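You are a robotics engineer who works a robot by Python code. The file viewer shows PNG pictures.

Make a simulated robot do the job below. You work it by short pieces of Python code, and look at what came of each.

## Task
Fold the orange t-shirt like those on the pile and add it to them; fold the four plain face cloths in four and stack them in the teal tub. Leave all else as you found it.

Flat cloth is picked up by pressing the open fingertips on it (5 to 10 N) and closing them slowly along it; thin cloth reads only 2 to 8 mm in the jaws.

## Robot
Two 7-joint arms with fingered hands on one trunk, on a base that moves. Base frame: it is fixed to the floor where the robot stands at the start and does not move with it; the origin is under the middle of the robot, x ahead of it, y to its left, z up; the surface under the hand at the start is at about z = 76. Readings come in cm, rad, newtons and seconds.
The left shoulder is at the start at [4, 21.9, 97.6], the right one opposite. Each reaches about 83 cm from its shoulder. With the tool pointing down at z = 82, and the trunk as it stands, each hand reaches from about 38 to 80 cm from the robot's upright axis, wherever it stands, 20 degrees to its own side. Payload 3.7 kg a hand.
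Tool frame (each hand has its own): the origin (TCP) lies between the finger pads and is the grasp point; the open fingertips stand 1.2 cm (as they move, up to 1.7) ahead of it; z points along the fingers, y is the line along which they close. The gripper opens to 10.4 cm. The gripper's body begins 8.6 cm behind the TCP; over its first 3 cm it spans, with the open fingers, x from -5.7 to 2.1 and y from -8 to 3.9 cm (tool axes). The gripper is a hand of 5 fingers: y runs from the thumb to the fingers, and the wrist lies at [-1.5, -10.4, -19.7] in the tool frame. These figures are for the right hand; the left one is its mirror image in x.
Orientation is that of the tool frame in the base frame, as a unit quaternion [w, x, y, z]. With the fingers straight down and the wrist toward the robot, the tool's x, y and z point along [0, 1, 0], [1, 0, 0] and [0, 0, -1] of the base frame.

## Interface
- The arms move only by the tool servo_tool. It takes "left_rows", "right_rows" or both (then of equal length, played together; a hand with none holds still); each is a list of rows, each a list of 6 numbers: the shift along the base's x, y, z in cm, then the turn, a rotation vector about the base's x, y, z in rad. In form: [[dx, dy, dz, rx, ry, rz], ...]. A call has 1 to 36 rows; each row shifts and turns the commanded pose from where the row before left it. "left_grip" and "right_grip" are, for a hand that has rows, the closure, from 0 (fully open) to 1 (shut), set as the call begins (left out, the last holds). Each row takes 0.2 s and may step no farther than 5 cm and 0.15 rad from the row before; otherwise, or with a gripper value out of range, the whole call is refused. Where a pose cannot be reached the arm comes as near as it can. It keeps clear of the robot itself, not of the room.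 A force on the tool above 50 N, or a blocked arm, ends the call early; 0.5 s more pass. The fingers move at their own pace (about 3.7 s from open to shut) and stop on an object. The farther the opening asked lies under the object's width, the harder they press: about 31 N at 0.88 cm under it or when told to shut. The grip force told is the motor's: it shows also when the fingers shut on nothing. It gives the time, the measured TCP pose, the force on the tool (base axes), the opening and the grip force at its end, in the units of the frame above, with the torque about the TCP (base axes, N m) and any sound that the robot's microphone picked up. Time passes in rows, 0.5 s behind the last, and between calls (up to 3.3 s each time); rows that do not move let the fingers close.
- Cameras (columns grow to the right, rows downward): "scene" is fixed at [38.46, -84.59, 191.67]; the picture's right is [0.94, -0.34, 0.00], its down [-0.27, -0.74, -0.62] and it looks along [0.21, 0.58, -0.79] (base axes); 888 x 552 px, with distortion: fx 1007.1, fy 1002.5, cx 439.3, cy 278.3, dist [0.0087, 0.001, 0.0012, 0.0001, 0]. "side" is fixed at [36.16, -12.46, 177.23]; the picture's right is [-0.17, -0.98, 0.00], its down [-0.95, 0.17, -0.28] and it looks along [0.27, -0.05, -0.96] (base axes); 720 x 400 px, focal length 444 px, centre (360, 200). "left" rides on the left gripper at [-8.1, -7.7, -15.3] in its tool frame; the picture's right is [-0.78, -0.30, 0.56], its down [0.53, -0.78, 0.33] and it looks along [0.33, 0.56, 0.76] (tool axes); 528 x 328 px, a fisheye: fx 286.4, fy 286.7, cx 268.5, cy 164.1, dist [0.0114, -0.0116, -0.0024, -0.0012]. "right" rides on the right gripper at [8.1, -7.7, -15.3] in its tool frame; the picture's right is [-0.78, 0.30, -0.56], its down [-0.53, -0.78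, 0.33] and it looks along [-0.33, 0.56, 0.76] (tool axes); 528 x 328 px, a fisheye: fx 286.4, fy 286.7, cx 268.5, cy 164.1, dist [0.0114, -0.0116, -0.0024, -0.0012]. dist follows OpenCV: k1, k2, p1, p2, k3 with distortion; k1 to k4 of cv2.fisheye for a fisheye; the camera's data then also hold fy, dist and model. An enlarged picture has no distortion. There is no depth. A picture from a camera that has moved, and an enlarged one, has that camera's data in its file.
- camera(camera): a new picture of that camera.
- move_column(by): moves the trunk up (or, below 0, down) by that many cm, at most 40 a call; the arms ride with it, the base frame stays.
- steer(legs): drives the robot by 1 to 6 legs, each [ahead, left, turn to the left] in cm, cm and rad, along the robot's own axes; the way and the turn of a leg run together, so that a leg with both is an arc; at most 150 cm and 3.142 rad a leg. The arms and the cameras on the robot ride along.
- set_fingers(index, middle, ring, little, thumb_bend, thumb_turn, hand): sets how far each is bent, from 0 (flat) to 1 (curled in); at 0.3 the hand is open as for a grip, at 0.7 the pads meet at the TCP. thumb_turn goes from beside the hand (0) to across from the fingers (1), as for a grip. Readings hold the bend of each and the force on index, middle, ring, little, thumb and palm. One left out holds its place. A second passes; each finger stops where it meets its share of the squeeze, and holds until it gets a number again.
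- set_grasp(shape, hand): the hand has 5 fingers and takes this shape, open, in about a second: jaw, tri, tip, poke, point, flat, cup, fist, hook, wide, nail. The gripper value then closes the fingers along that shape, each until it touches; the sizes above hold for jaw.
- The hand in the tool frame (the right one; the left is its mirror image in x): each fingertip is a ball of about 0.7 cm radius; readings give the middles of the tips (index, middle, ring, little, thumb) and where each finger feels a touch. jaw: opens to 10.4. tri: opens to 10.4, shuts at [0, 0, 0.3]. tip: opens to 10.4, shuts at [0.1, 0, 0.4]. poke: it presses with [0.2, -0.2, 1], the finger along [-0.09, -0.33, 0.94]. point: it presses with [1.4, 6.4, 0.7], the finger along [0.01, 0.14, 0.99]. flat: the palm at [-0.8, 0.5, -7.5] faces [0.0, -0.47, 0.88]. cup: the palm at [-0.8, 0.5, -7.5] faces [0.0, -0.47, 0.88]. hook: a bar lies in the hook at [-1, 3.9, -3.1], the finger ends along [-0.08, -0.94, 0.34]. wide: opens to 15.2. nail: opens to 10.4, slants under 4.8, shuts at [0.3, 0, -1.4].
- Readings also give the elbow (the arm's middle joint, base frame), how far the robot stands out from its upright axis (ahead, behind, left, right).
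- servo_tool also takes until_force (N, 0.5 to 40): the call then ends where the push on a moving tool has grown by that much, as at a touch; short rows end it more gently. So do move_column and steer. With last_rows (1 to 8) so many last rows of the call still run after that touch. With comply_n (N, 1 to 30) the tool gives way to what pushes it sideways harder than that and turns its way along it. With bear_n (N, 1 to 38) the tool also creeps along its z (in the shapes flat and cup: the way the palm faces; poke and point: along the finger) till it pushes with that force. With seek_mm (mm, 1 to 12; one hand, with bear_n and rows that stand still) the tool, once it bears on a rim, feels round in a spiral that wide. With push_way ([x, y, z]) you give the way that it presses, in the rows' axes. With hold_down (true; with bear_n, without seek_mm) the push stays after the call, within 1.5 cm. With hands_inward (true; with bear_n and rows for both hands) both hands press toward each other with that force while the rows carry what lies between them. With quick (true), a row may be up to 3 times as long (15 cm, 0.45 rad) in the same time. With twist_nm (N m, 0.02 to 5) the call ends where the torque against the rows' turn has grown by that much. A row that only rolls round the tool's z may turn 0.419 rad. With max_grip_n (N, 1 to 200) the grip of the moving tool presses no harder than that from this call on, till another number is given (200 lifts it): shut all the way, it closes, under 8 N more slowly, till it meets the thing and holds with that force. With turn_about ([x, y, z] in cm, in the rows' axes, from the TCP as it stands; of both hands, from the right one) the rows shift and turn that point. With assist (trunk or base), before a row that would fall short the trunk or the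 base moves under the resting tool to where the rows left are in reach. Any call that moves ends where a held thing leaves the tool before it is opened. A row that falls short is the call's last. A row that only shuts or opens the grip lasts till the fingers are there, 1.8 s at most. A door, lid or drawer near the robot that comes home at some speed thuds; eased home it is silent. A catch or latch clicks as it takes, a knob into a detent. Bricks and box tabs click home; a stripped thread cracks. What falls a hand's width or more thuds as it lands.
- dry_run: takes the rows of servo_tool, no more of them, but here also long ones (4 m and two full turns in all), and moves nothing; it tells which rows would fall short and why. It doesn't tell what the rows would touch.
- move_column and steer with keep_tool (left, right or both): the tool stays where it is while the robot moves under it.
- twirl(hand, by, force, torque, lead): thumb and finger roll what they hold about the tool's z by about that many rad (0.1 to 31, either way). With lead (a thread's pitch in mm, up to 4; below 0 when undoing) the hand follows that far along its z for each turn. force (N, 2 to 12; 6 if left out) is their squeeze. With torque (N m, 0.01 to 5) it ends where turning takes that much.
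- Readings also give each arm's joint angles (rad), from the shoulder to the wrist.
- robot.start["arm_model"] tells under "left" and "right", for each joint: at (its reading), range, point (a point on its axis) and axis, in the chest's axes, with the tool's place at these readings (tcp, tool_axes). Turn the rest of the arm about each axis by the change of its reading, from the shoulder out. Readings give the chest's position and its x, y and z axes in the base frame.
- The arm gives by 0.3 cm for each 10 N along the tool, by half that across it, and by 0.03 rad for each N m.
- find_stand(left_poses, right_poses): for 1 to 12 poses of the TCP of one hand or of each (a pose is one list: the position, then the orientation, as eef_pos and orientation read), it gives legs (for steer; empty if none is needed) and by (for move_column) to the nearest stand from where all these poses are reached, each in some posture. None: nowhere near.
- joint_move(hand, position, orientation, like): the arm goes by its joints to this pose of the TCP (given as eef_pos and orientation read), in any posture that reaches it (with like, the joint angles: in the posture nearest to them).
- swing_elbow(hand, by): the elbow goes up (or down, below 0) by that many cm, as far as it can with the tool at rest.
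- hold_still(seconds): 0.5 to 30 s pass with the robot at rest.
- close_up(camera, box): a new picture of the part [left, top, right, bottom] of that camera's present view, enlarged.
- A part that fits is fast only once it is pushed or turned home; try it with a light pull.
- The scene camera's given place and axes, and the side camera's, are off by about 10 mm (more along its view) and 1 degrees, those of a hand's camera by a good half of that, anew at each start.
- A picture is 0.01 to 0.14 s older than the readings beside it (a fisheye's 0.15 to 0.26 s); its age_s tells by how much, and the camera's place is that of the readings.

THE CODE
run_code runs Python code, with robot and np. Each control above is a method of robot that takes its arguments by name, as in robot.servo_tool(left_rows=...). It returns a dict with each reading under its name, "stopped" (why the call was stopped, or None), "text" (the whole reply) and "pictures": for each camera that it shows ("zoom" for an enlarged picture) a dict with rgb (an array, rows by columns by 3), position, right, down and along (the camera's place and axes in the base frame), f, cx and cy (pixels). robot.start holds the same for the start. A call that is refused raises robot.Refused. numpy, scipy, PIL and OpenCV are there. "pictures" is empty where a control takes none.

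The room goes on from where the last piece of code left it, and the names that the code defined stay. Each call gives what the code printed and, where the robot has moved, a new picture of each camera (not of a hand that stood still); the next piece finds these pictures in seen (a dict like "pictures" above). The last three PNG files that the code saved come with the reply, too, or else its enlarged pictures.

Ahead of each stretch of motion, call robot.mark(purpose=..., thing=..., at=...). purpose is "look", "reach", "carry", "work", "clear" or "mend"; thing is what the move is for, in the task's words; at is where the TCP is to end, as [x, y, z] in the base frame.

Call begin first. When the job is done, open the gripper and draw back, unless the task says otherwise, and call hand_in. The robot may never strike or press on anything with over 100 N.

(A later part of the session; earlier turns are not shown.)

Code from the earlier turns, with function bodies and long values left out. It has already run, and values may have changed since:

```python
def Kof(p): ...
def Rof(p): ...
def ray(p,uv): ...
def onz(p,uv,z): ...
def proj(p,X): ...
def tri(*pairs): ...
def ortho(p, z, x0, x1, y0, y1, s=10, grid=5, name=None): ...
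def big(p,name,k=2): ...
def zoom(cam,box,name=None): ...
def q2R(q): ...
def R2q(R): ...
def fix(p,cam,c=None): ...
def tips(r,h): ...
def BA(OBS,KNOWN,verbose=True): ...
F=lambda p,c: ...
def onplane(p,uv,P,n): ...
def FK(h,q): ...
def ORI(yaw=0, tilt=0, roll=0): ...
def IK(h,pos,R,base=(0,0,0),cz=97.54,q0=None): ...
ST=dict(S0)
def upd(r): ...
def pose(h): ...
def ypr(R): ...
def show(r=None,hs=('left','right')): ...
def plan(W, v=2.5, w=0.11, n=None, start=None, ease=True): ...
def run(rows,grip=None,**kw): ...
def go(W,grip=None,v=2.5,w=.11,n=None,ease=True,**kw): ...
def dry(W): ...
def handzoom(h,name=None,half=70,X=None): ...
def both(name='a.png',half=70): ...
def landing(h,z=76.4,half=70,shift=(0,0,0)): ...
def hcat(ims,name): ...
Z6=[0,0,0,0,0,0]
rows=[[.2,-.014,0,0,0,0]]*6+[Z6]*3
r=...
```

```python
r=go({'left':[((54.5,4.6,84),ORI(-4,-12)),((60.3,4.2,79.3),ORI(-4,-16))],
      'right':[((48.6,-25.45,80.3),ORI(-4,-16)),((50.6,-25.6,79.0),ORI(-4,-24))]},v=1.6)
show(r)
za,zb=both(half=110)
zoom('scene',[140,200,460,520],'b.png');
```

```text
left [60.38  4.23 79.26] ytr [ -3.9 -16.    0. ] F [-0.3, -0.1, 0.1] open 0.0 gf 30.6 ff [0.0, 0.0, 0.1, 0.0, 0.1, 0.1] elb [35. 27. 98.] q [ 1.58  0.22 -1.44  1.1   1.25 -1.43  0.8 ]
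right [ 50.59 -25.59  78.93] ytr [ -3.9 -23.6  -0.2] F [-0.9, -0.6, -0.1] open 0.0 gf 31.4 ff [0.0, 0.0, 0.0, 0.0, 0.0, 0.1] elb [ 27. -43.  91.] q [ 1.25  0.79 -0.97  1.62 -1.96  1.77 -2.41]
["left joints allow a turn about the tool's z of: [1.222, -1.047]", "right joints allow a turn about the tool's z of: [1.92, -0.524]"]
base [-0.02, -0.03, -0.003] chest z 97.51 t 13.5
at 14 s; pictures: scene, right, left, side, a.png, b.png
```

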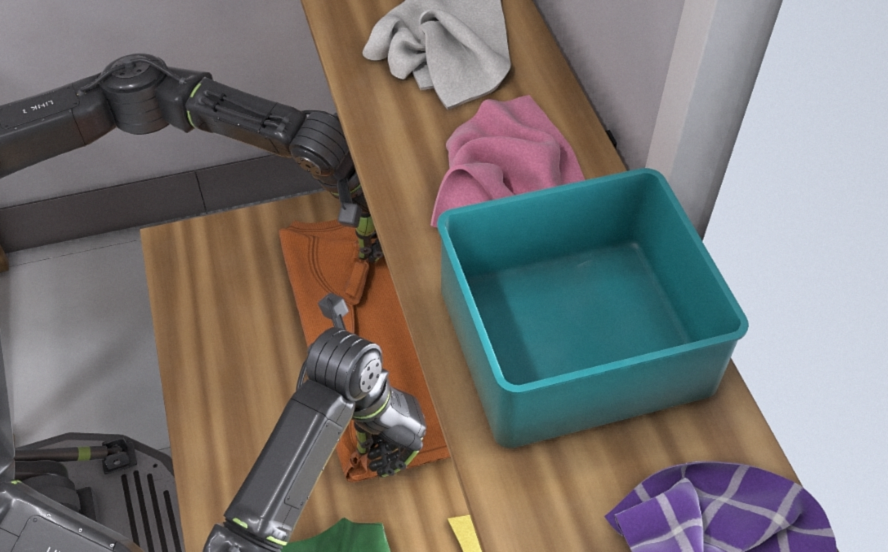

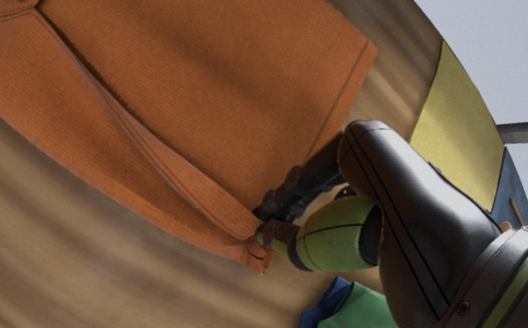

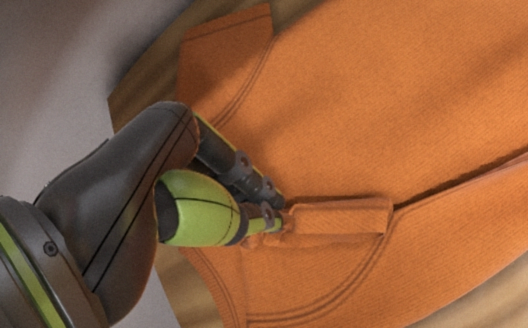

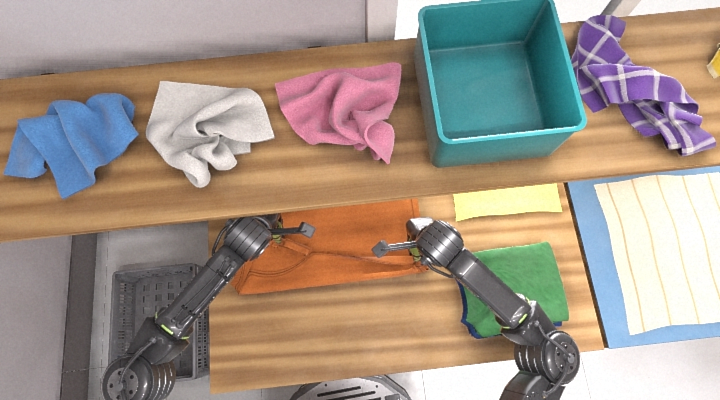

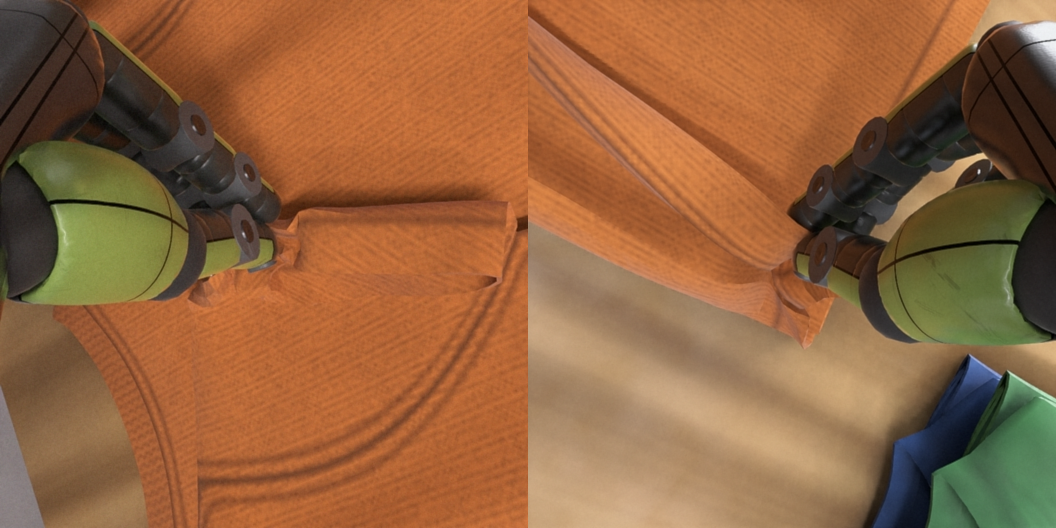

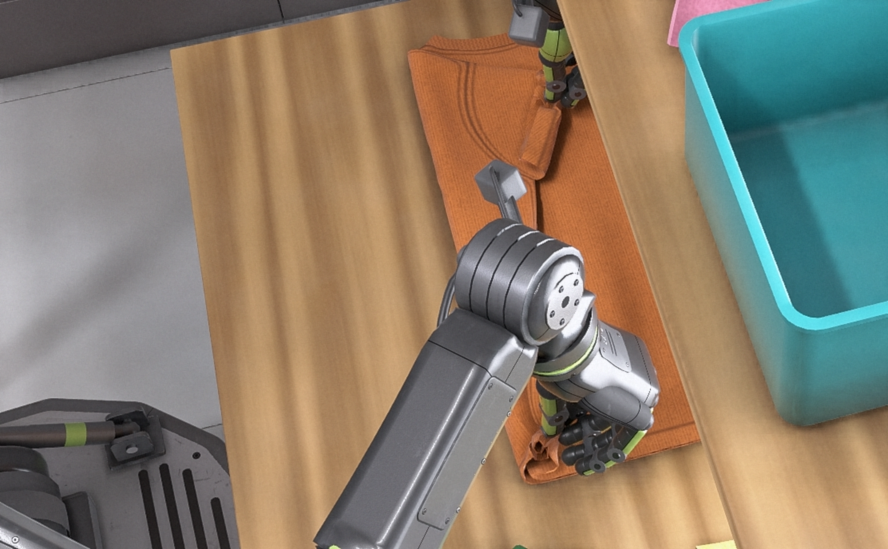

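```python
def top(name='a.png',z=76.6,box=(25,70,-62,25),s=12,cam='side'):
    x0,x1,y0,y1=box
    p=fix(robot.camera(camera=cam)['pictures'][cam],cam)
    uv=proj(p,[(x0,y0,z),(x0,y1,z),(x1,y0,z),(x1,y1,z)]);H,W=p['rgb'].shape[:2]
    b=[int(max(0,uv[:,0].min())),int(max(0,uv[:,1].min())),int(min(W,uv[:,0].max())),int(min(H,uv[:,1].max()))]
    zz=fix(zoom(cam,b),cam)
    return ortho(zz,z,x0,x1,y0,y1,s=s,name=name)
top('a.png',box=(35,70,-35,22),s=20);top('b.png',box=(35,70,-35,22),s=20,cam='scene');
```

```text
at 14 s; pictures: a.png, b.png
```

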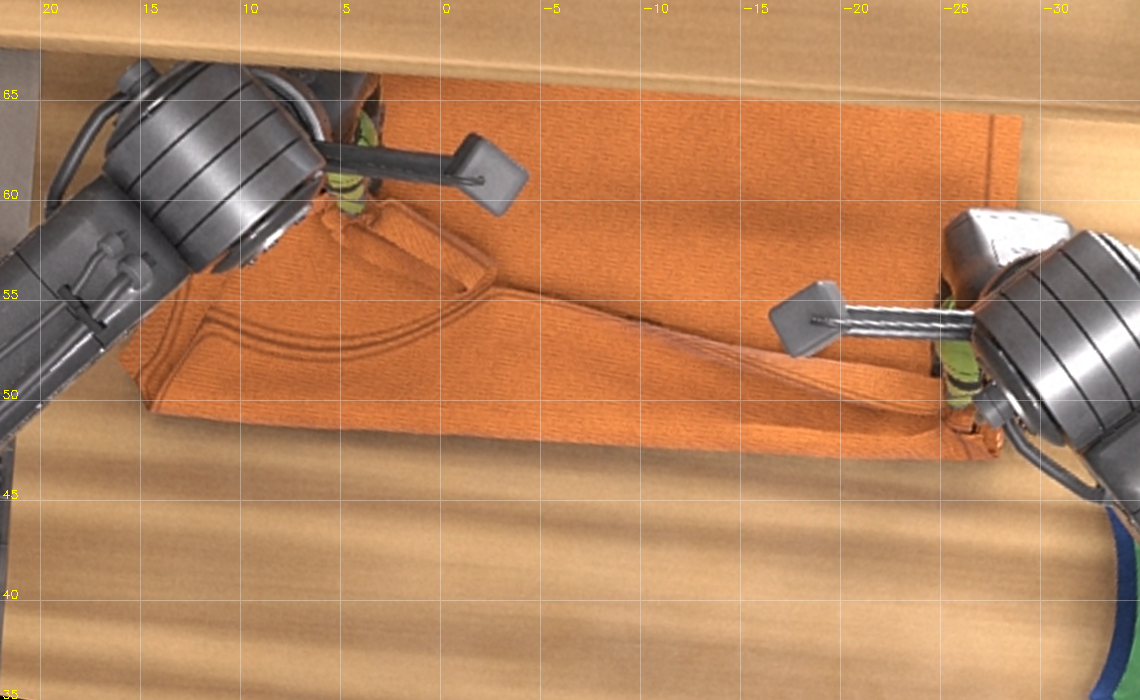

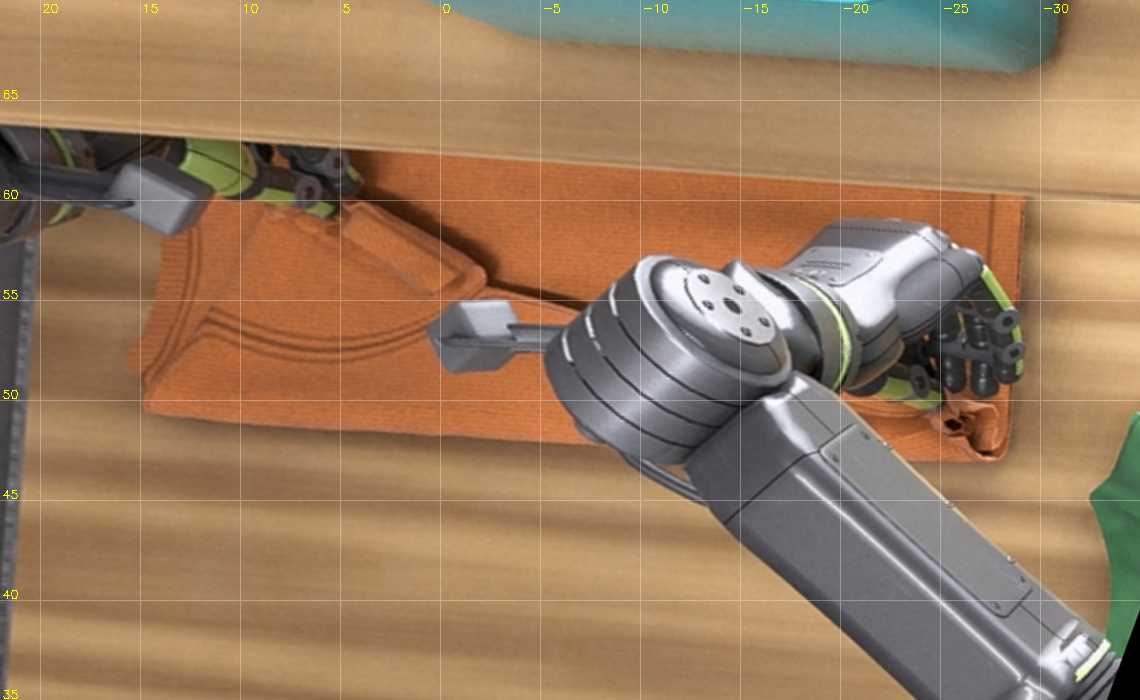

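```python
robot.mark(purpose='clear',thing='orange t-shirt',at=[62.5,4.1,80])
r=go({'left':[((62.3,4.1,79.6),ORI(-4,-10))],'right':[((52.6,-25.7,79.4),ORI(-4,-14))]},grip=.66,n=7)
show(r)
za,zb=both(half=110)
top('b.png',box=(35,70,-35,22),s=20,cam='scene');
```

```text
left [62.21  4.03 79.66] ytr [ -3.9 -10.3   0.2] F [-0.3, 0.0, 0.0] open 3.5 gf 0.0 ff [0.1, 0.0, 0.0, 0.0, 0.0, 0.1] elb [35. 27. 98.] q [ 1.58  0.23 -1.45  1.12  1.18 -1.36  0.83]
right [ 52.66 -25.72  79.4 ] ytr [ -4.  -14.3   0.5] F [-0.7, 0.0, 0.1] open 3.67 gf 0.0 ff [0.0, 0.0, 0.0, 0.0, 0.1, 0.0] elb [ 26. -44.  91.] q [ 1.23  0.83 -0.96  1.69 -2.06  1.66 -2.38]
["left joints allow a turn about the tool's z of: [1.222, -1.047]", "right joints allow a turn about the tool's z of: [2.094, -0.524]"]
base [-0.02, -0.03, -0.003] chest z 97.51 t 15.9
at 16 s; pictures: scene, right, left, side, a.png, b.png
```

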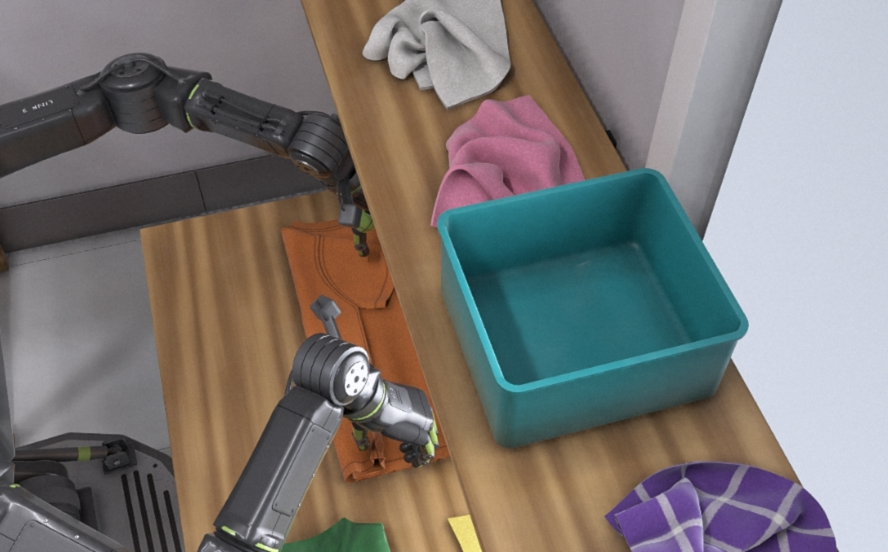

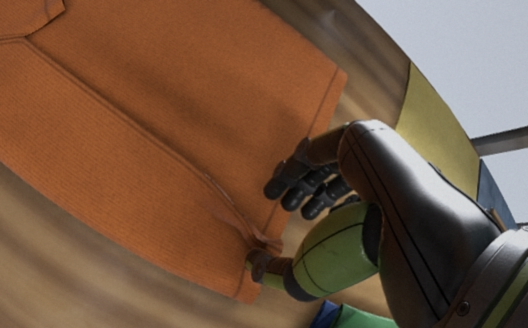

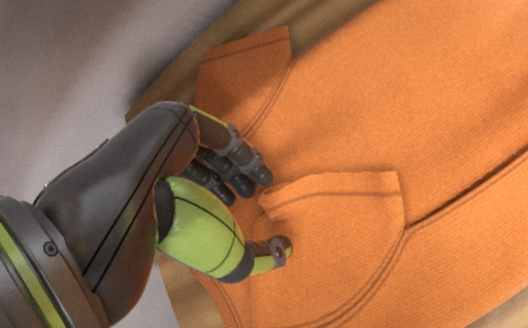

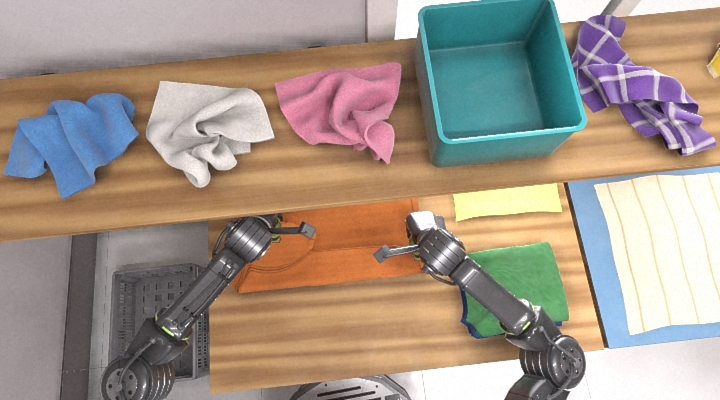

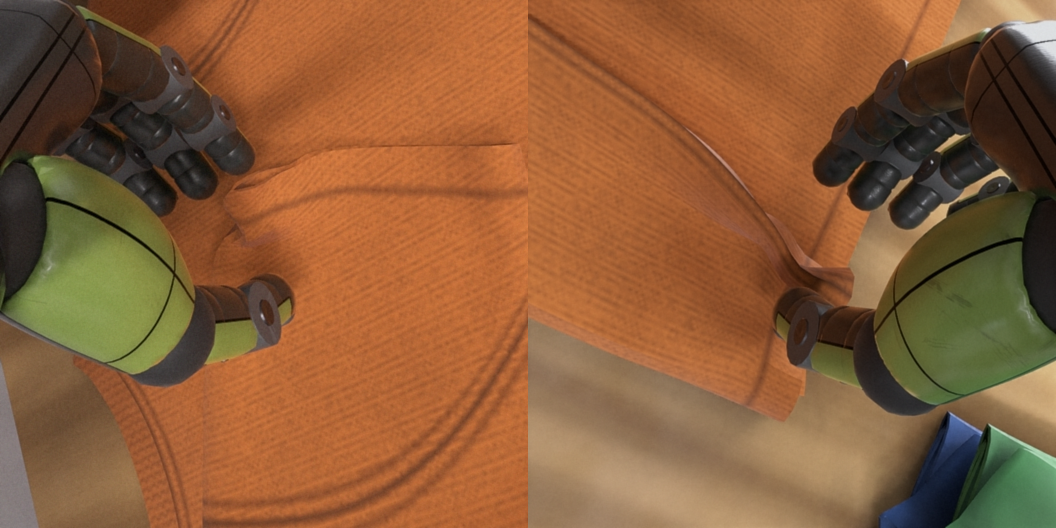

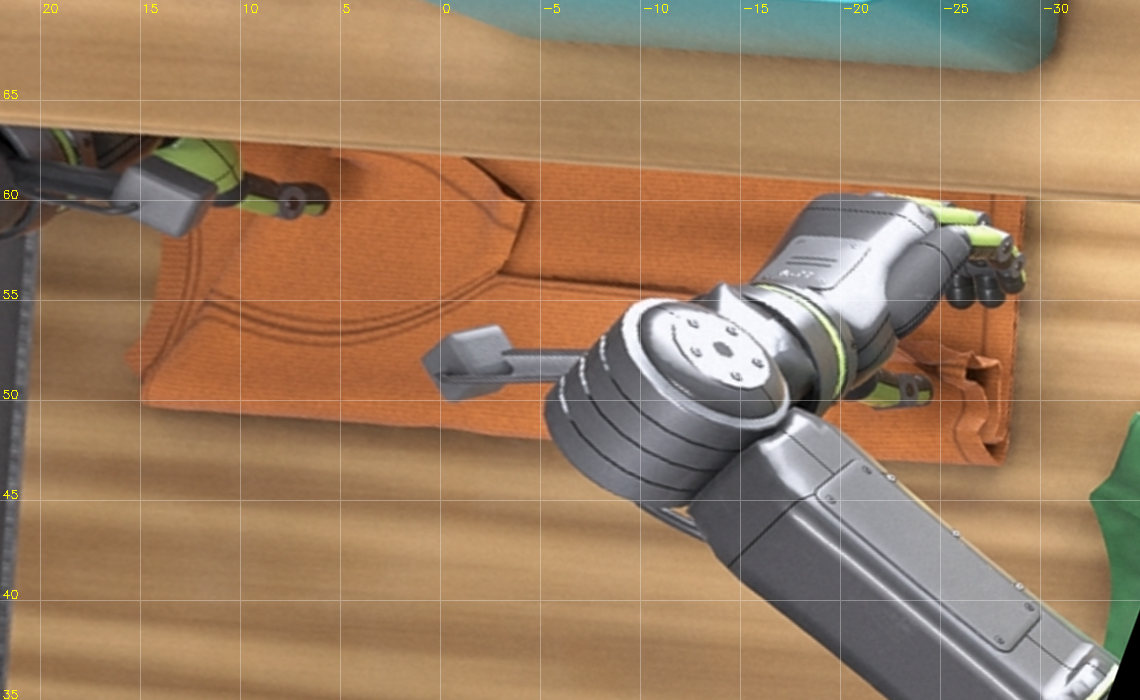

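```python
robot.mark(purpose='reach',thing='orange t-shirt, far side',at=[80.3,3.0,77.2])
r=go({'left':[((63.5,4.2,78.7),ORI(-4,-3)),((67.5,4.5,78.6),ORI(-4,0)),((69.5,6.5,80.2),ORI(-4,5))],
      'right':[((53.3,-26.2,78.3),ORI(-4,-3)),((57.5,-26.5,78.1),ORI(-4,0)),((59.5,-23.5,80.2),ORI(-4,5))]},grip=.69,v=1.3)
show(r)
top('a.png',box=(35,70,-35,22),s=20,cam='scene');
if not r['stopped']:
    r=upd(robot.steer(legs=[[10,-4,0]]));show(r)
def hortho(h,box,z=76.4,s=20,name=None):
    x0,x1,y0,y1=box
    p=fix(robot.camera(camera=h)['pictures'][h],h)
    uv=proj(p,[(x,y,z) for x in np.linspace(x0,x1,4) for y in np.linspace(y0,y1,4)])
    b=[int(max(0,uv[:,0].min())),int(max(0,uv[:,1].min())),int(min(528,uv[:,0].max())),int(min(328,uv[:,1].max()))]
    zz=fix(zoom(h,b),h)
    return ortho(zz,z,x0,x1,y0,y1,s=s,name=name)
hcat([hortho('left',(60,90,-12,18)),hortho('right',(50,80,-38,-8))],'b.png')
```

```text
left [69.59  6.59 80.2 ] ytr [-4.   5.1 -0.4] F [-0.3, 0.1, 0.0] open 3.23 gf 0.0 ff [0.1, 0.0, 0.0, 0.0, 0.1, 0.1] elb [35. 28. 97.] q [ 1.56  0.26 -1.48  1.05  1.   -1.09  0.83]
right [ 59.43 -23.47  80.22] ytr [-4.   5.  -0.3] F [0.5, -0.1, 0.0] open 3.4 gf 0.0 ff [0.1, 0.1, 0.0, 0.0, 0.0, 0.0] elb [ 27. -43.  90.] q [ 1.2   0.78 -1.    1.71 -2.36  1.42 -2.3 ]
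["left joints allow a turn about the tool's z of: [1.047, -1.047]", "right joints allow a turn about the tool's z of: [2.269, -0.524]"]
base [-0.02, -0.03, -0.003] chest z 97.48 t 18.4
left [79.3   2.67 80.2 ] ytr [-3.9  5.1 -0.4] F [-0.3, 0.0, 0.2] open 3.23 gf 0.0 ff [0.0, 0.0, 0.0, 0.0, 0.0, 0.0] elb [45. 24. 97.] q [ 1.56  0.26 -1.48  1.05  1.   -1.09  0.83]
right [ 69.31 -27.38  80.22] ytr [-4.   5.  -0.3] F [0.3, 0.3, 0.1] open 3.4 gf 0.1 ff [0.1, 0.1, 0.0, 0.0, 0.0, 0.0] elb [ 36. -47.  90.] q [ 1.2   0.78 -1.    1.71 -2.36  1.42 -2.3 ]
base [10.0, -3.76, 0.004] chest z 97.46 t 20.2
at 20 s; pictures: scene, right, left, side, a.png, b.png
```

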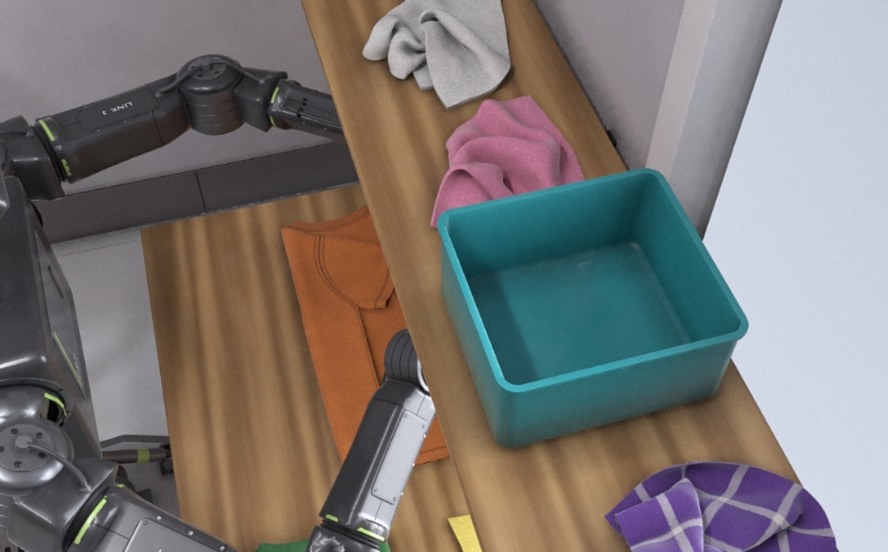

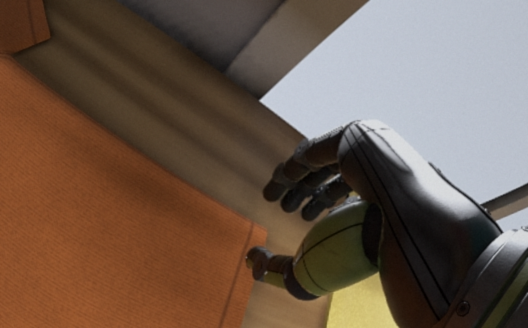

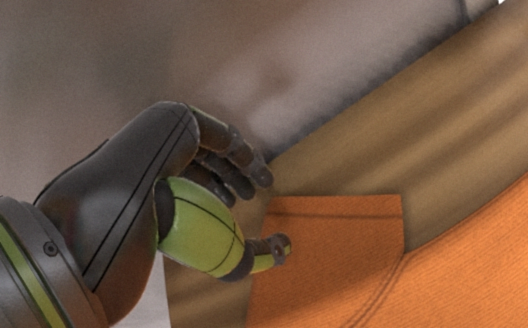

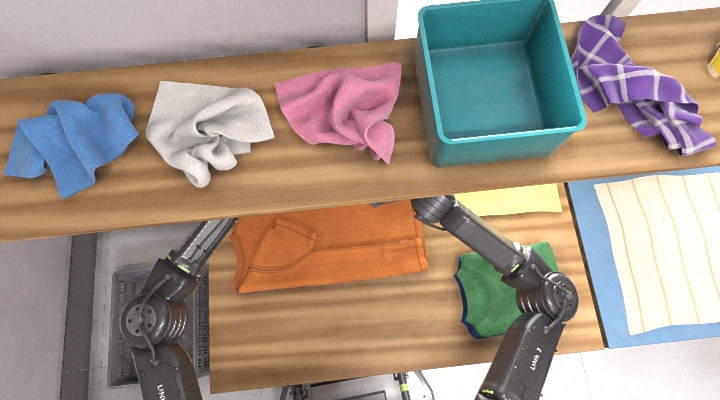

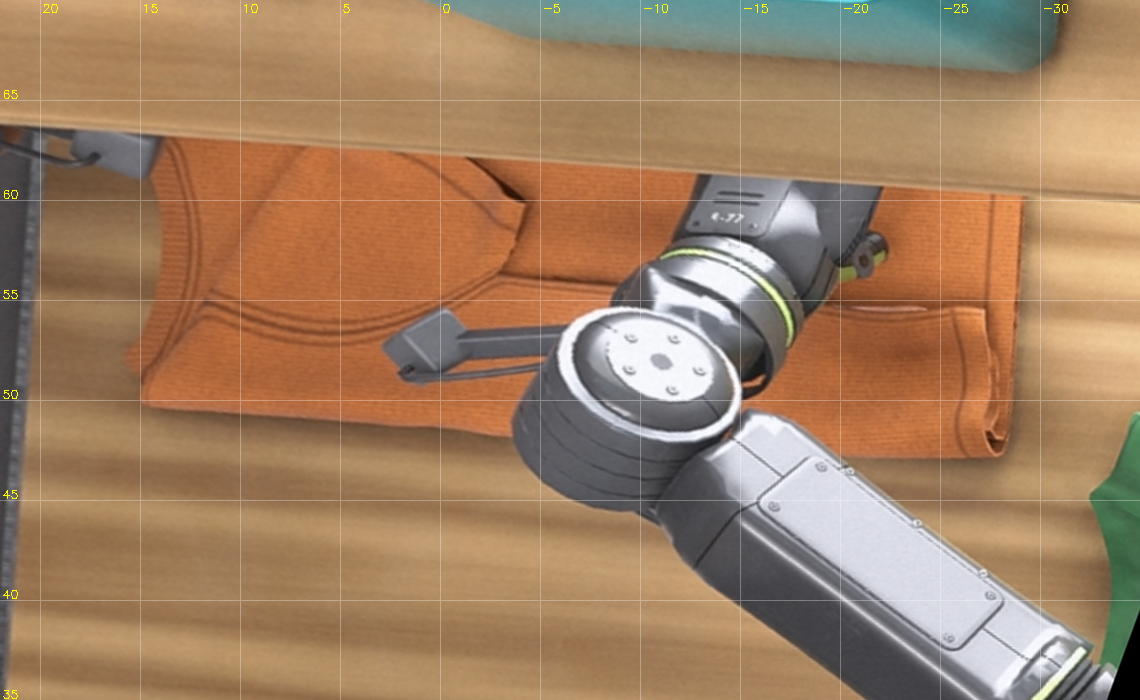

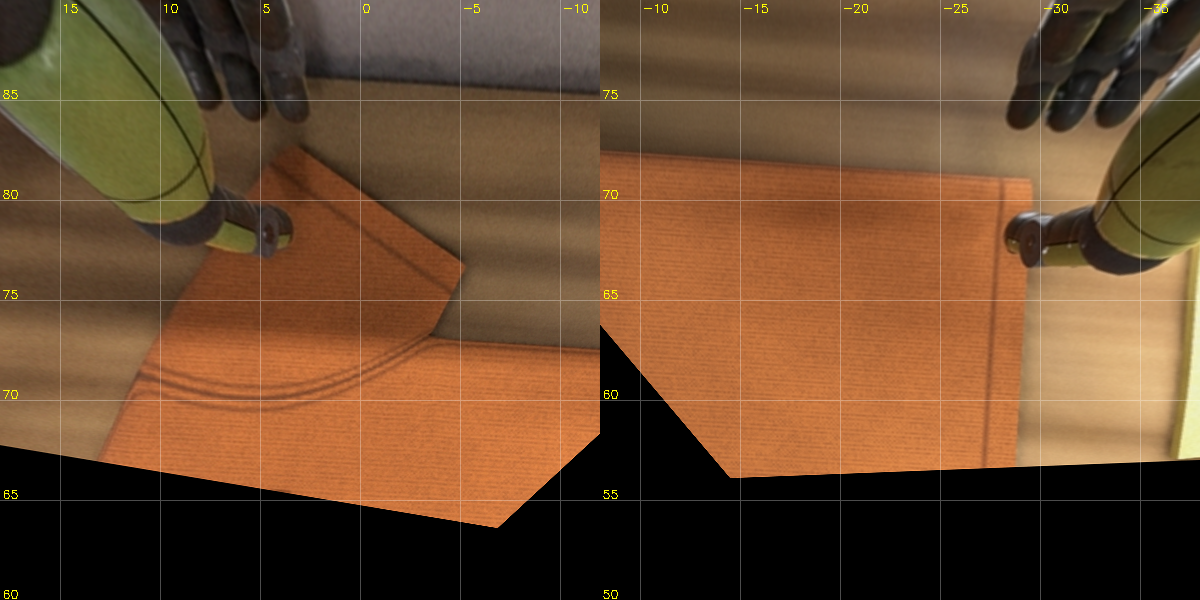

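```python
def pinch(T,drift,bear=6,nz=4):
    # T: {hand:(pos,R)} pose about 0.6 cm over touch; drift {hand:[dx,dy]}
    rows=plan({h:[(np.array(T[h][0])+[0,0,.8],T[h][1]),T[h]] for h in T},v=1.2)
    r=run(rows)
    if r['stopped']: return r
    r=run({h:[Z6]*nz for h in T},bear_n=bear);show(r,list(T))
    if r['stopped']: return r
    r=run({h:[[drift[h][0]/6,drift[h][1]/6,0,0,0,0]]*6+[Z6]*2 for h in T},grip=1.0,bear_n=bear);show(r,list(T))
    return r
r=pinch({'left':((79.1,2.8,77.5),ORI(-4)),'right':((68.2,-27.1,77.5),ORI(-4))},{'left':(-1.3,.1),'right':(-1.3,.1)})
za,zb=both()
```

```text
left [79.12  2.85 77.01] ytr [-4.   0.1 -0.2] F [-0.2, -0.3, 5.7] open 3.39 gf 0.0 ff [0.1, 0.0, 0.0, 0.0, 0.0, 0.0] elb [45. 23. 96.] q [ 1.52  0.21 -1.47  0.92  1.06 -1.09  0.73]
right [ 68.18 -27.13  76.98] ytr [-4.  -0.   0.2] F [-0.1, 0.0, 4.1] open 3.16 gf 6.2 ff [0.1, 0.0, 0.1, 0.0, 0.0, 0.0] elb [ 36. -47.  89.] q [ 1.17  0.77 -1.02  1.68 -2.32  1.42 -2.31]
["left joints allow a turn about the tool's z of: [0.873, -0.873]", "right joints allow a turn about the tool's z of: [2.269, -0.524]"]
base [10.0, -3.76, 0.004] chest z 97.47 t 22.8
left [77.82  2.97 77.09] ytr [-3.9  0.2 -0.2] F [-0.6, -0.5, 5.2] open 0.0 gf 31.0 ff [0.1, 0.1, 0.0, 0.0, 0.0, 0.0] elb [45. 24. 96.] q [ 1.51  0.26 -1.48  1.03  1.04 -1.12  0.79]
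right [ 66.96 -26.95  76.93] ytr [-4.   0.4  0.3] F [1.1, 1.0, 7.0] open 0.45 gf 30.7 ff [0.1, 0.1, 0.1, 0.1, 0.1, 0.0] elb [ 36. -47.  89.] q [ 1.15  0.79 -1.02  1.74 -2.33  1.43 -2.27]
["left joints allow a turn about the tool's z of: [1.047, -1.047]", "right joints allow a turn about the tool's z of: [2.269, -0.524]"]
base [10.0, -3.76, 0.004] chest z 97.47 t 24.9
at 25 s; pictures: scene, right, left, side, a.png
```

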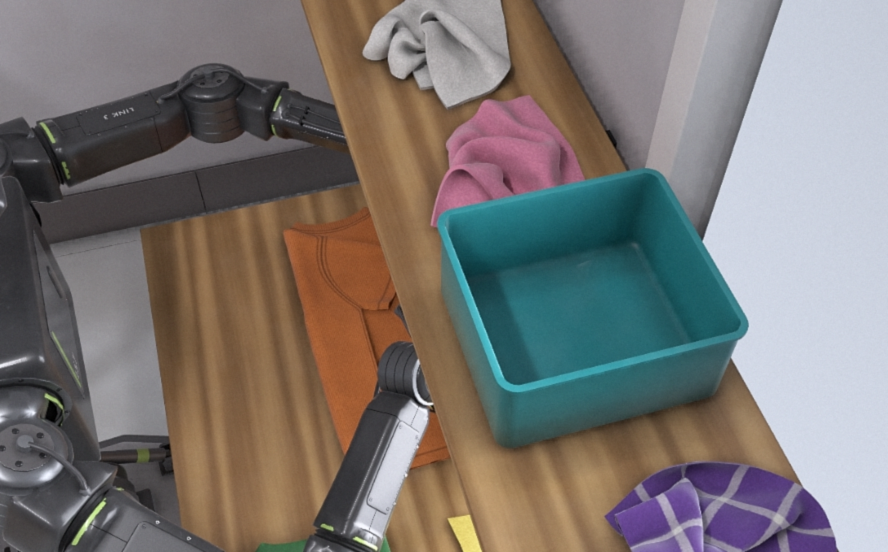

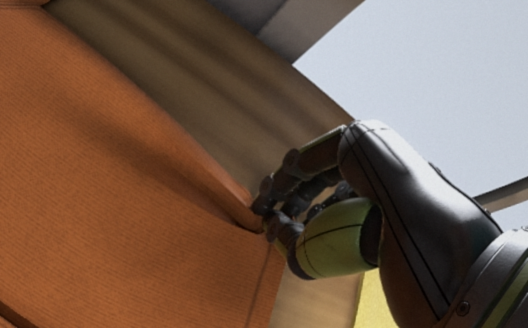

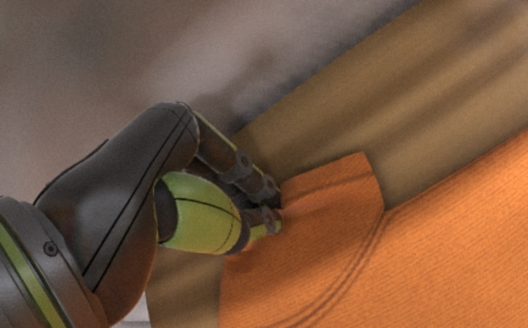

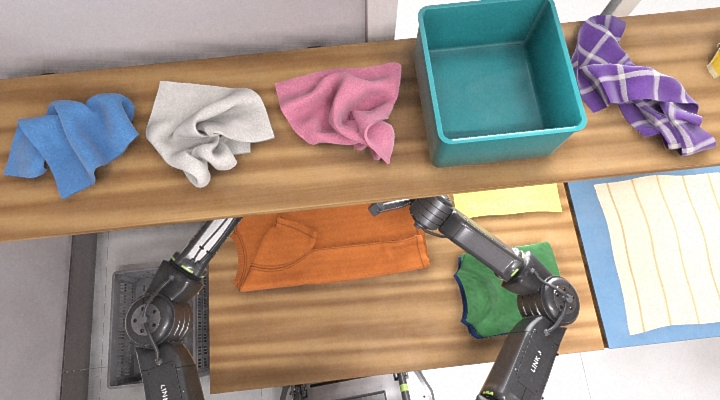

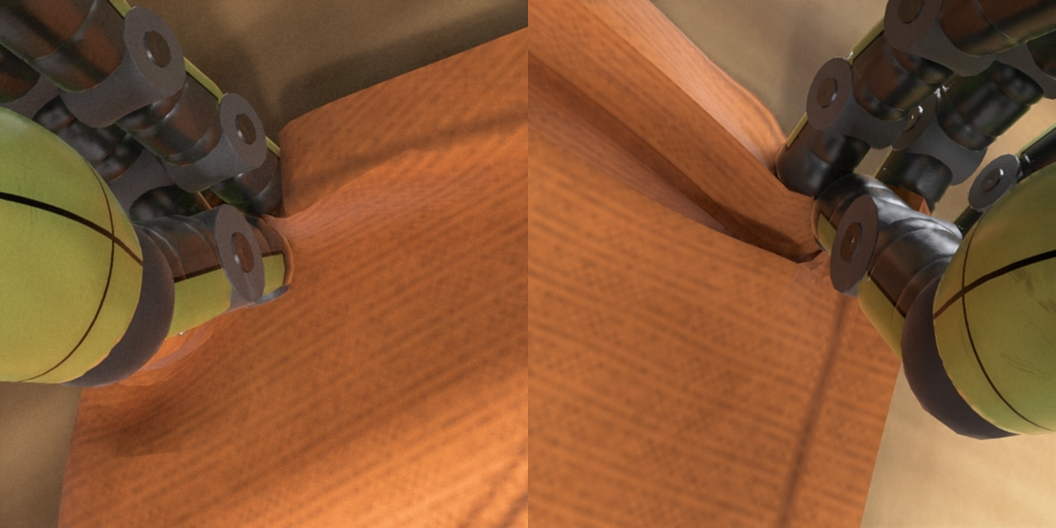

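```python
robot.mark(purpose='work',thing='orange t-shirt',at=[55.5,4.5,79.5])
r=go({'left':[((76,3.1,81),ORI(-4,8)),((71.5,3.4,84.5),ORI(-4,17)),((66.3,3.8,86),ORI(-4,22))],
      'right':[((66.8,-26.95,78.4),ORI(-4,3)),((65.8,-26.9,79.7),ORI(-4,8)),((64.4,-26.8,80.2),ORI(-4,14))]},v=1.6)
show(r);print(ST['right_fingertips'])
za,zb=both(half=110)
```

```text
left [66.3   3.79 85.6 ] ytr [-4.1 21.8  0.1] F [-0.2, -0.2, 0.2] open 0.0 gf 30.8 ff [0.0, 0.1, 0.0, 0.0, 0.0, 0.0] elb [41. 35. 98.] q [ 1.58  0.61 -1.49  1.96  0.62 -1.36  1.35]
right [ 64.33 -26.78  79.79] ytr [-4.  13.7 -0. ] F [0.7, 0.4, 0.0] open 0.14 gf 31.5 ff [0.1, 0.1, 0.1, 0.0, 0.0, 0.1] elb [ 33. -50.  89.] q [ 1.09  0.92 -1.    2.04 -2.52  1.4  -2.1 ]
["left joints allow a turn about the tool's z of: [3.84, -1.92]", "right joints allow a turn about the tool's z of: [5.236, -0.698]"]
base [10.0, -3.76, 0.004] chest z 97.42 t 27.8
[[0.69, 0.74, 0.44], [-1.03, 1.13, 0.47], [-2.78, 0.12, 0.0], [-4.16, 0.37, -1.24], [0.04, 0.41, -0.2]]
at 28 s; pictures: scene, right, left, side, a.png
```

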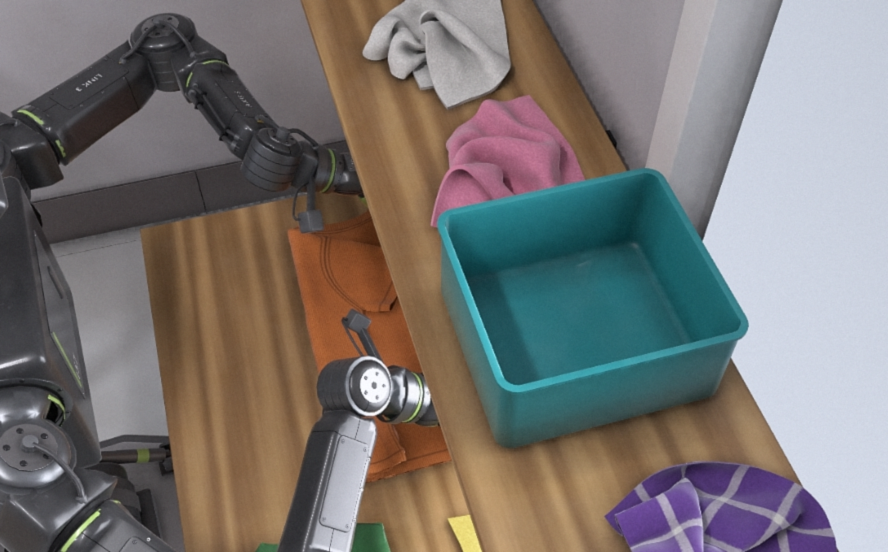

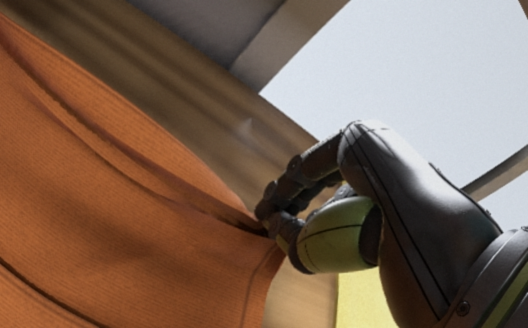

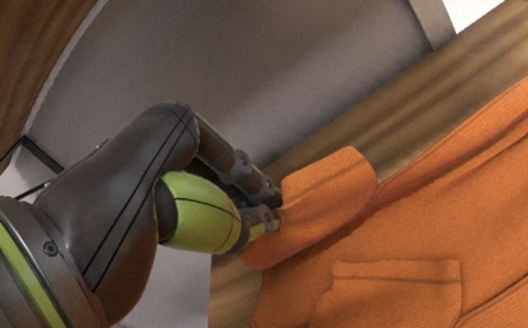

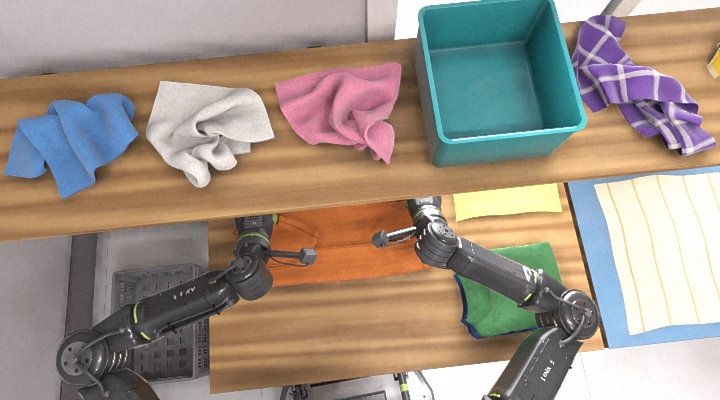

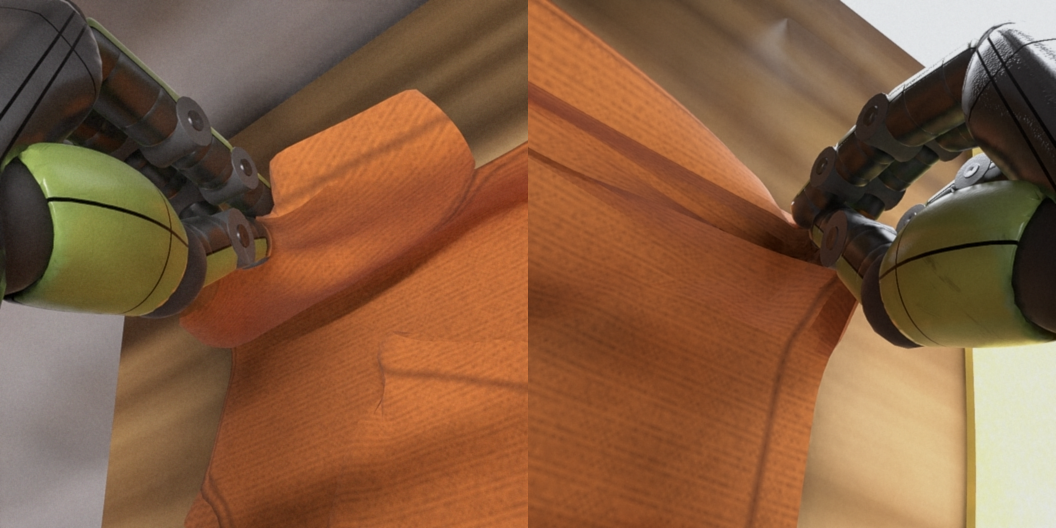

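```python
top('a.png',box=(40,70,-35,22),s=20);top('b.png',box=(40,70,-35,22),s=20,cam='scene');
hcat([hortho('left',(52,82,-12,18)),hortho('right',(50,80,-38,-8))],'c.png')
```

```text
at 28 s; pictures: a.png, b.png, c.png
```

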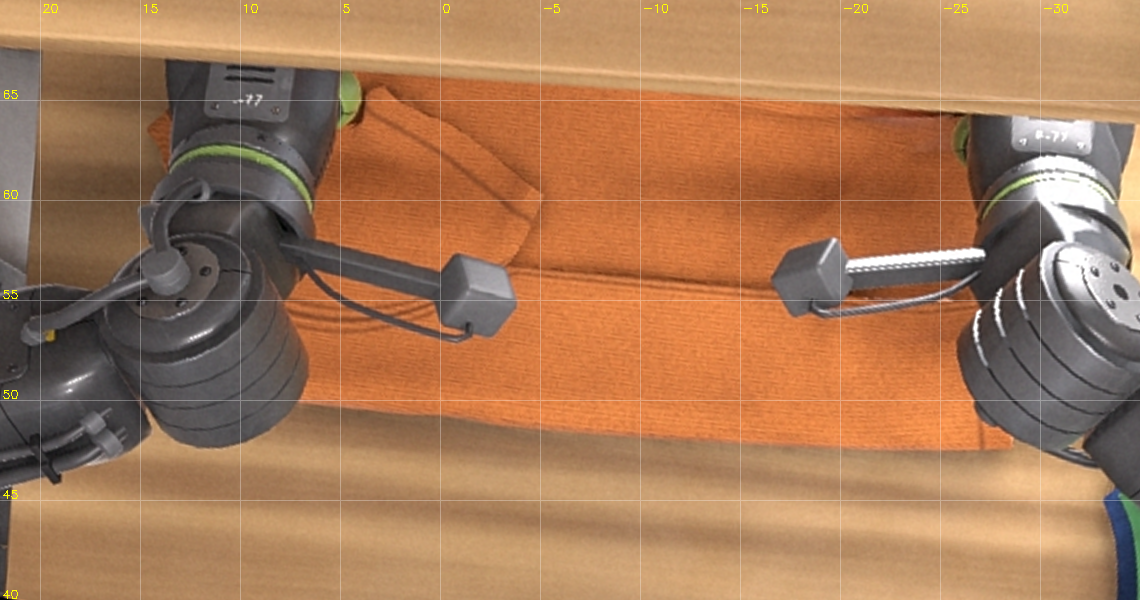

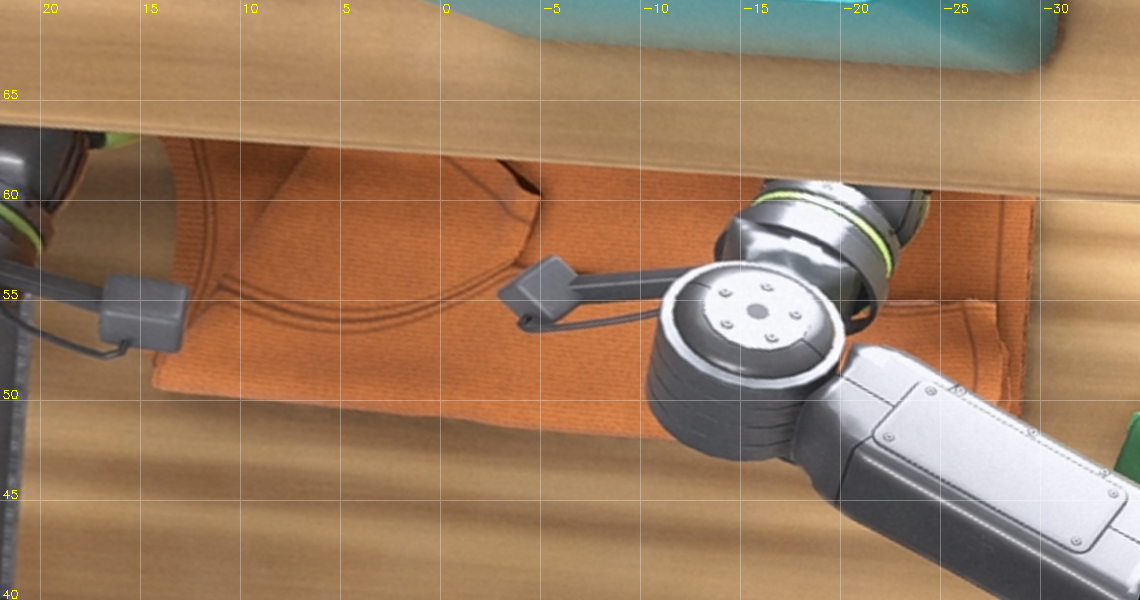

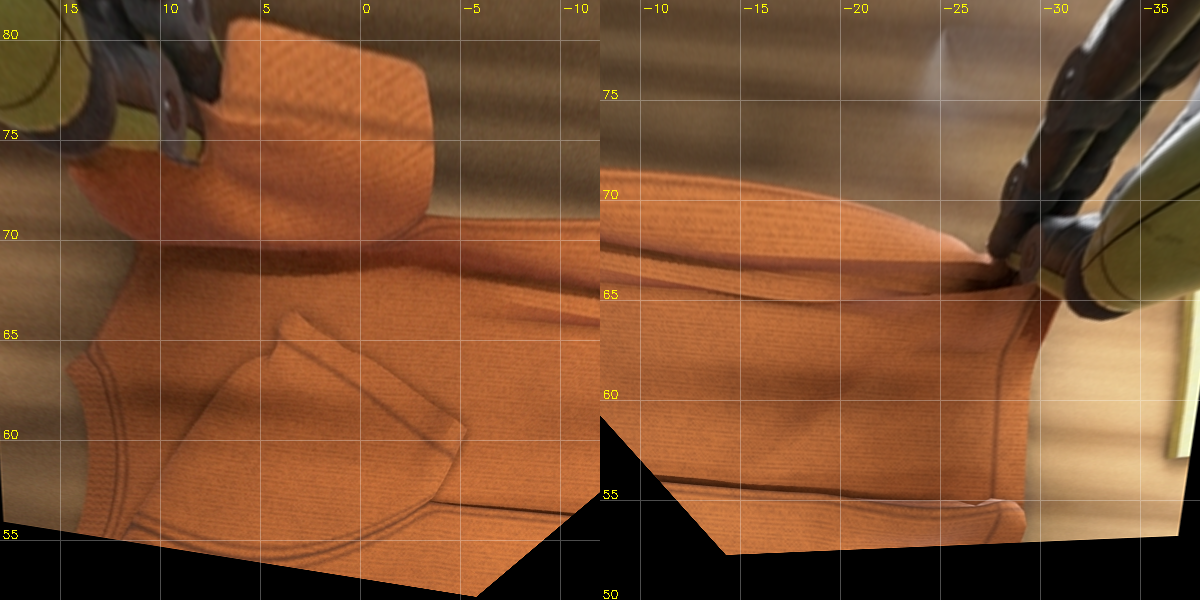

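```python
r=go({'left':[((60.5,4.1,84),ORI(-4,22)),((55.6,4.4,79.9),ORI(-4,22))],
      'right':[((62.5,-26.8,80.1),ORI(-4,18)),((60.8,-26.7,79.2),ORI(-4,22))]},v=1.6)
show(r)
za,zb=both(half=130)
top('b.png',box=(40,70,-35,22),s=20);
hcat([hortho('left',(46,76,-12,18),z=77.3),hortho('right',(46,76,-38,-8),z=77.3)],'c.png')
```

```text
left [55.61  4.42 79.91] ytr [-4.2 21.7  0.3] F [0.0, -0.7, 0.0] open 0.0 gf 30.9 ff [0.0, 0.0, 0.0, 0.1, 0.0, 0.1] elb [39. 36. 94.] q [ 1.44  0.68 -1.57  2.35  0.42 -1.59  1.57]
right [ 60.81 -26.7   79.21] ytr [-3.9 22.  -0.2] F [1.0, 0.9, 0.2] open 0.14 gf 30.9 ff [0.0, 0.1, 0.0, 0.1, 0.0, 0.1] elb [ 29. -52.  88.] q [ 0.97  1.02 -1.03  2.25 -2.75  1.36 -1.95]
["left joints allow a turn about the tool's z of: [4.538, -1.222]", "right joints allow a turn about the tool's z of: [5.236, -0.698]"]
base [10.01, -3.76, 0.004] chest z 97.6 t 30.6
at 31 s; pictures: scene, right, left, side, a.png, b.png, c.png
```

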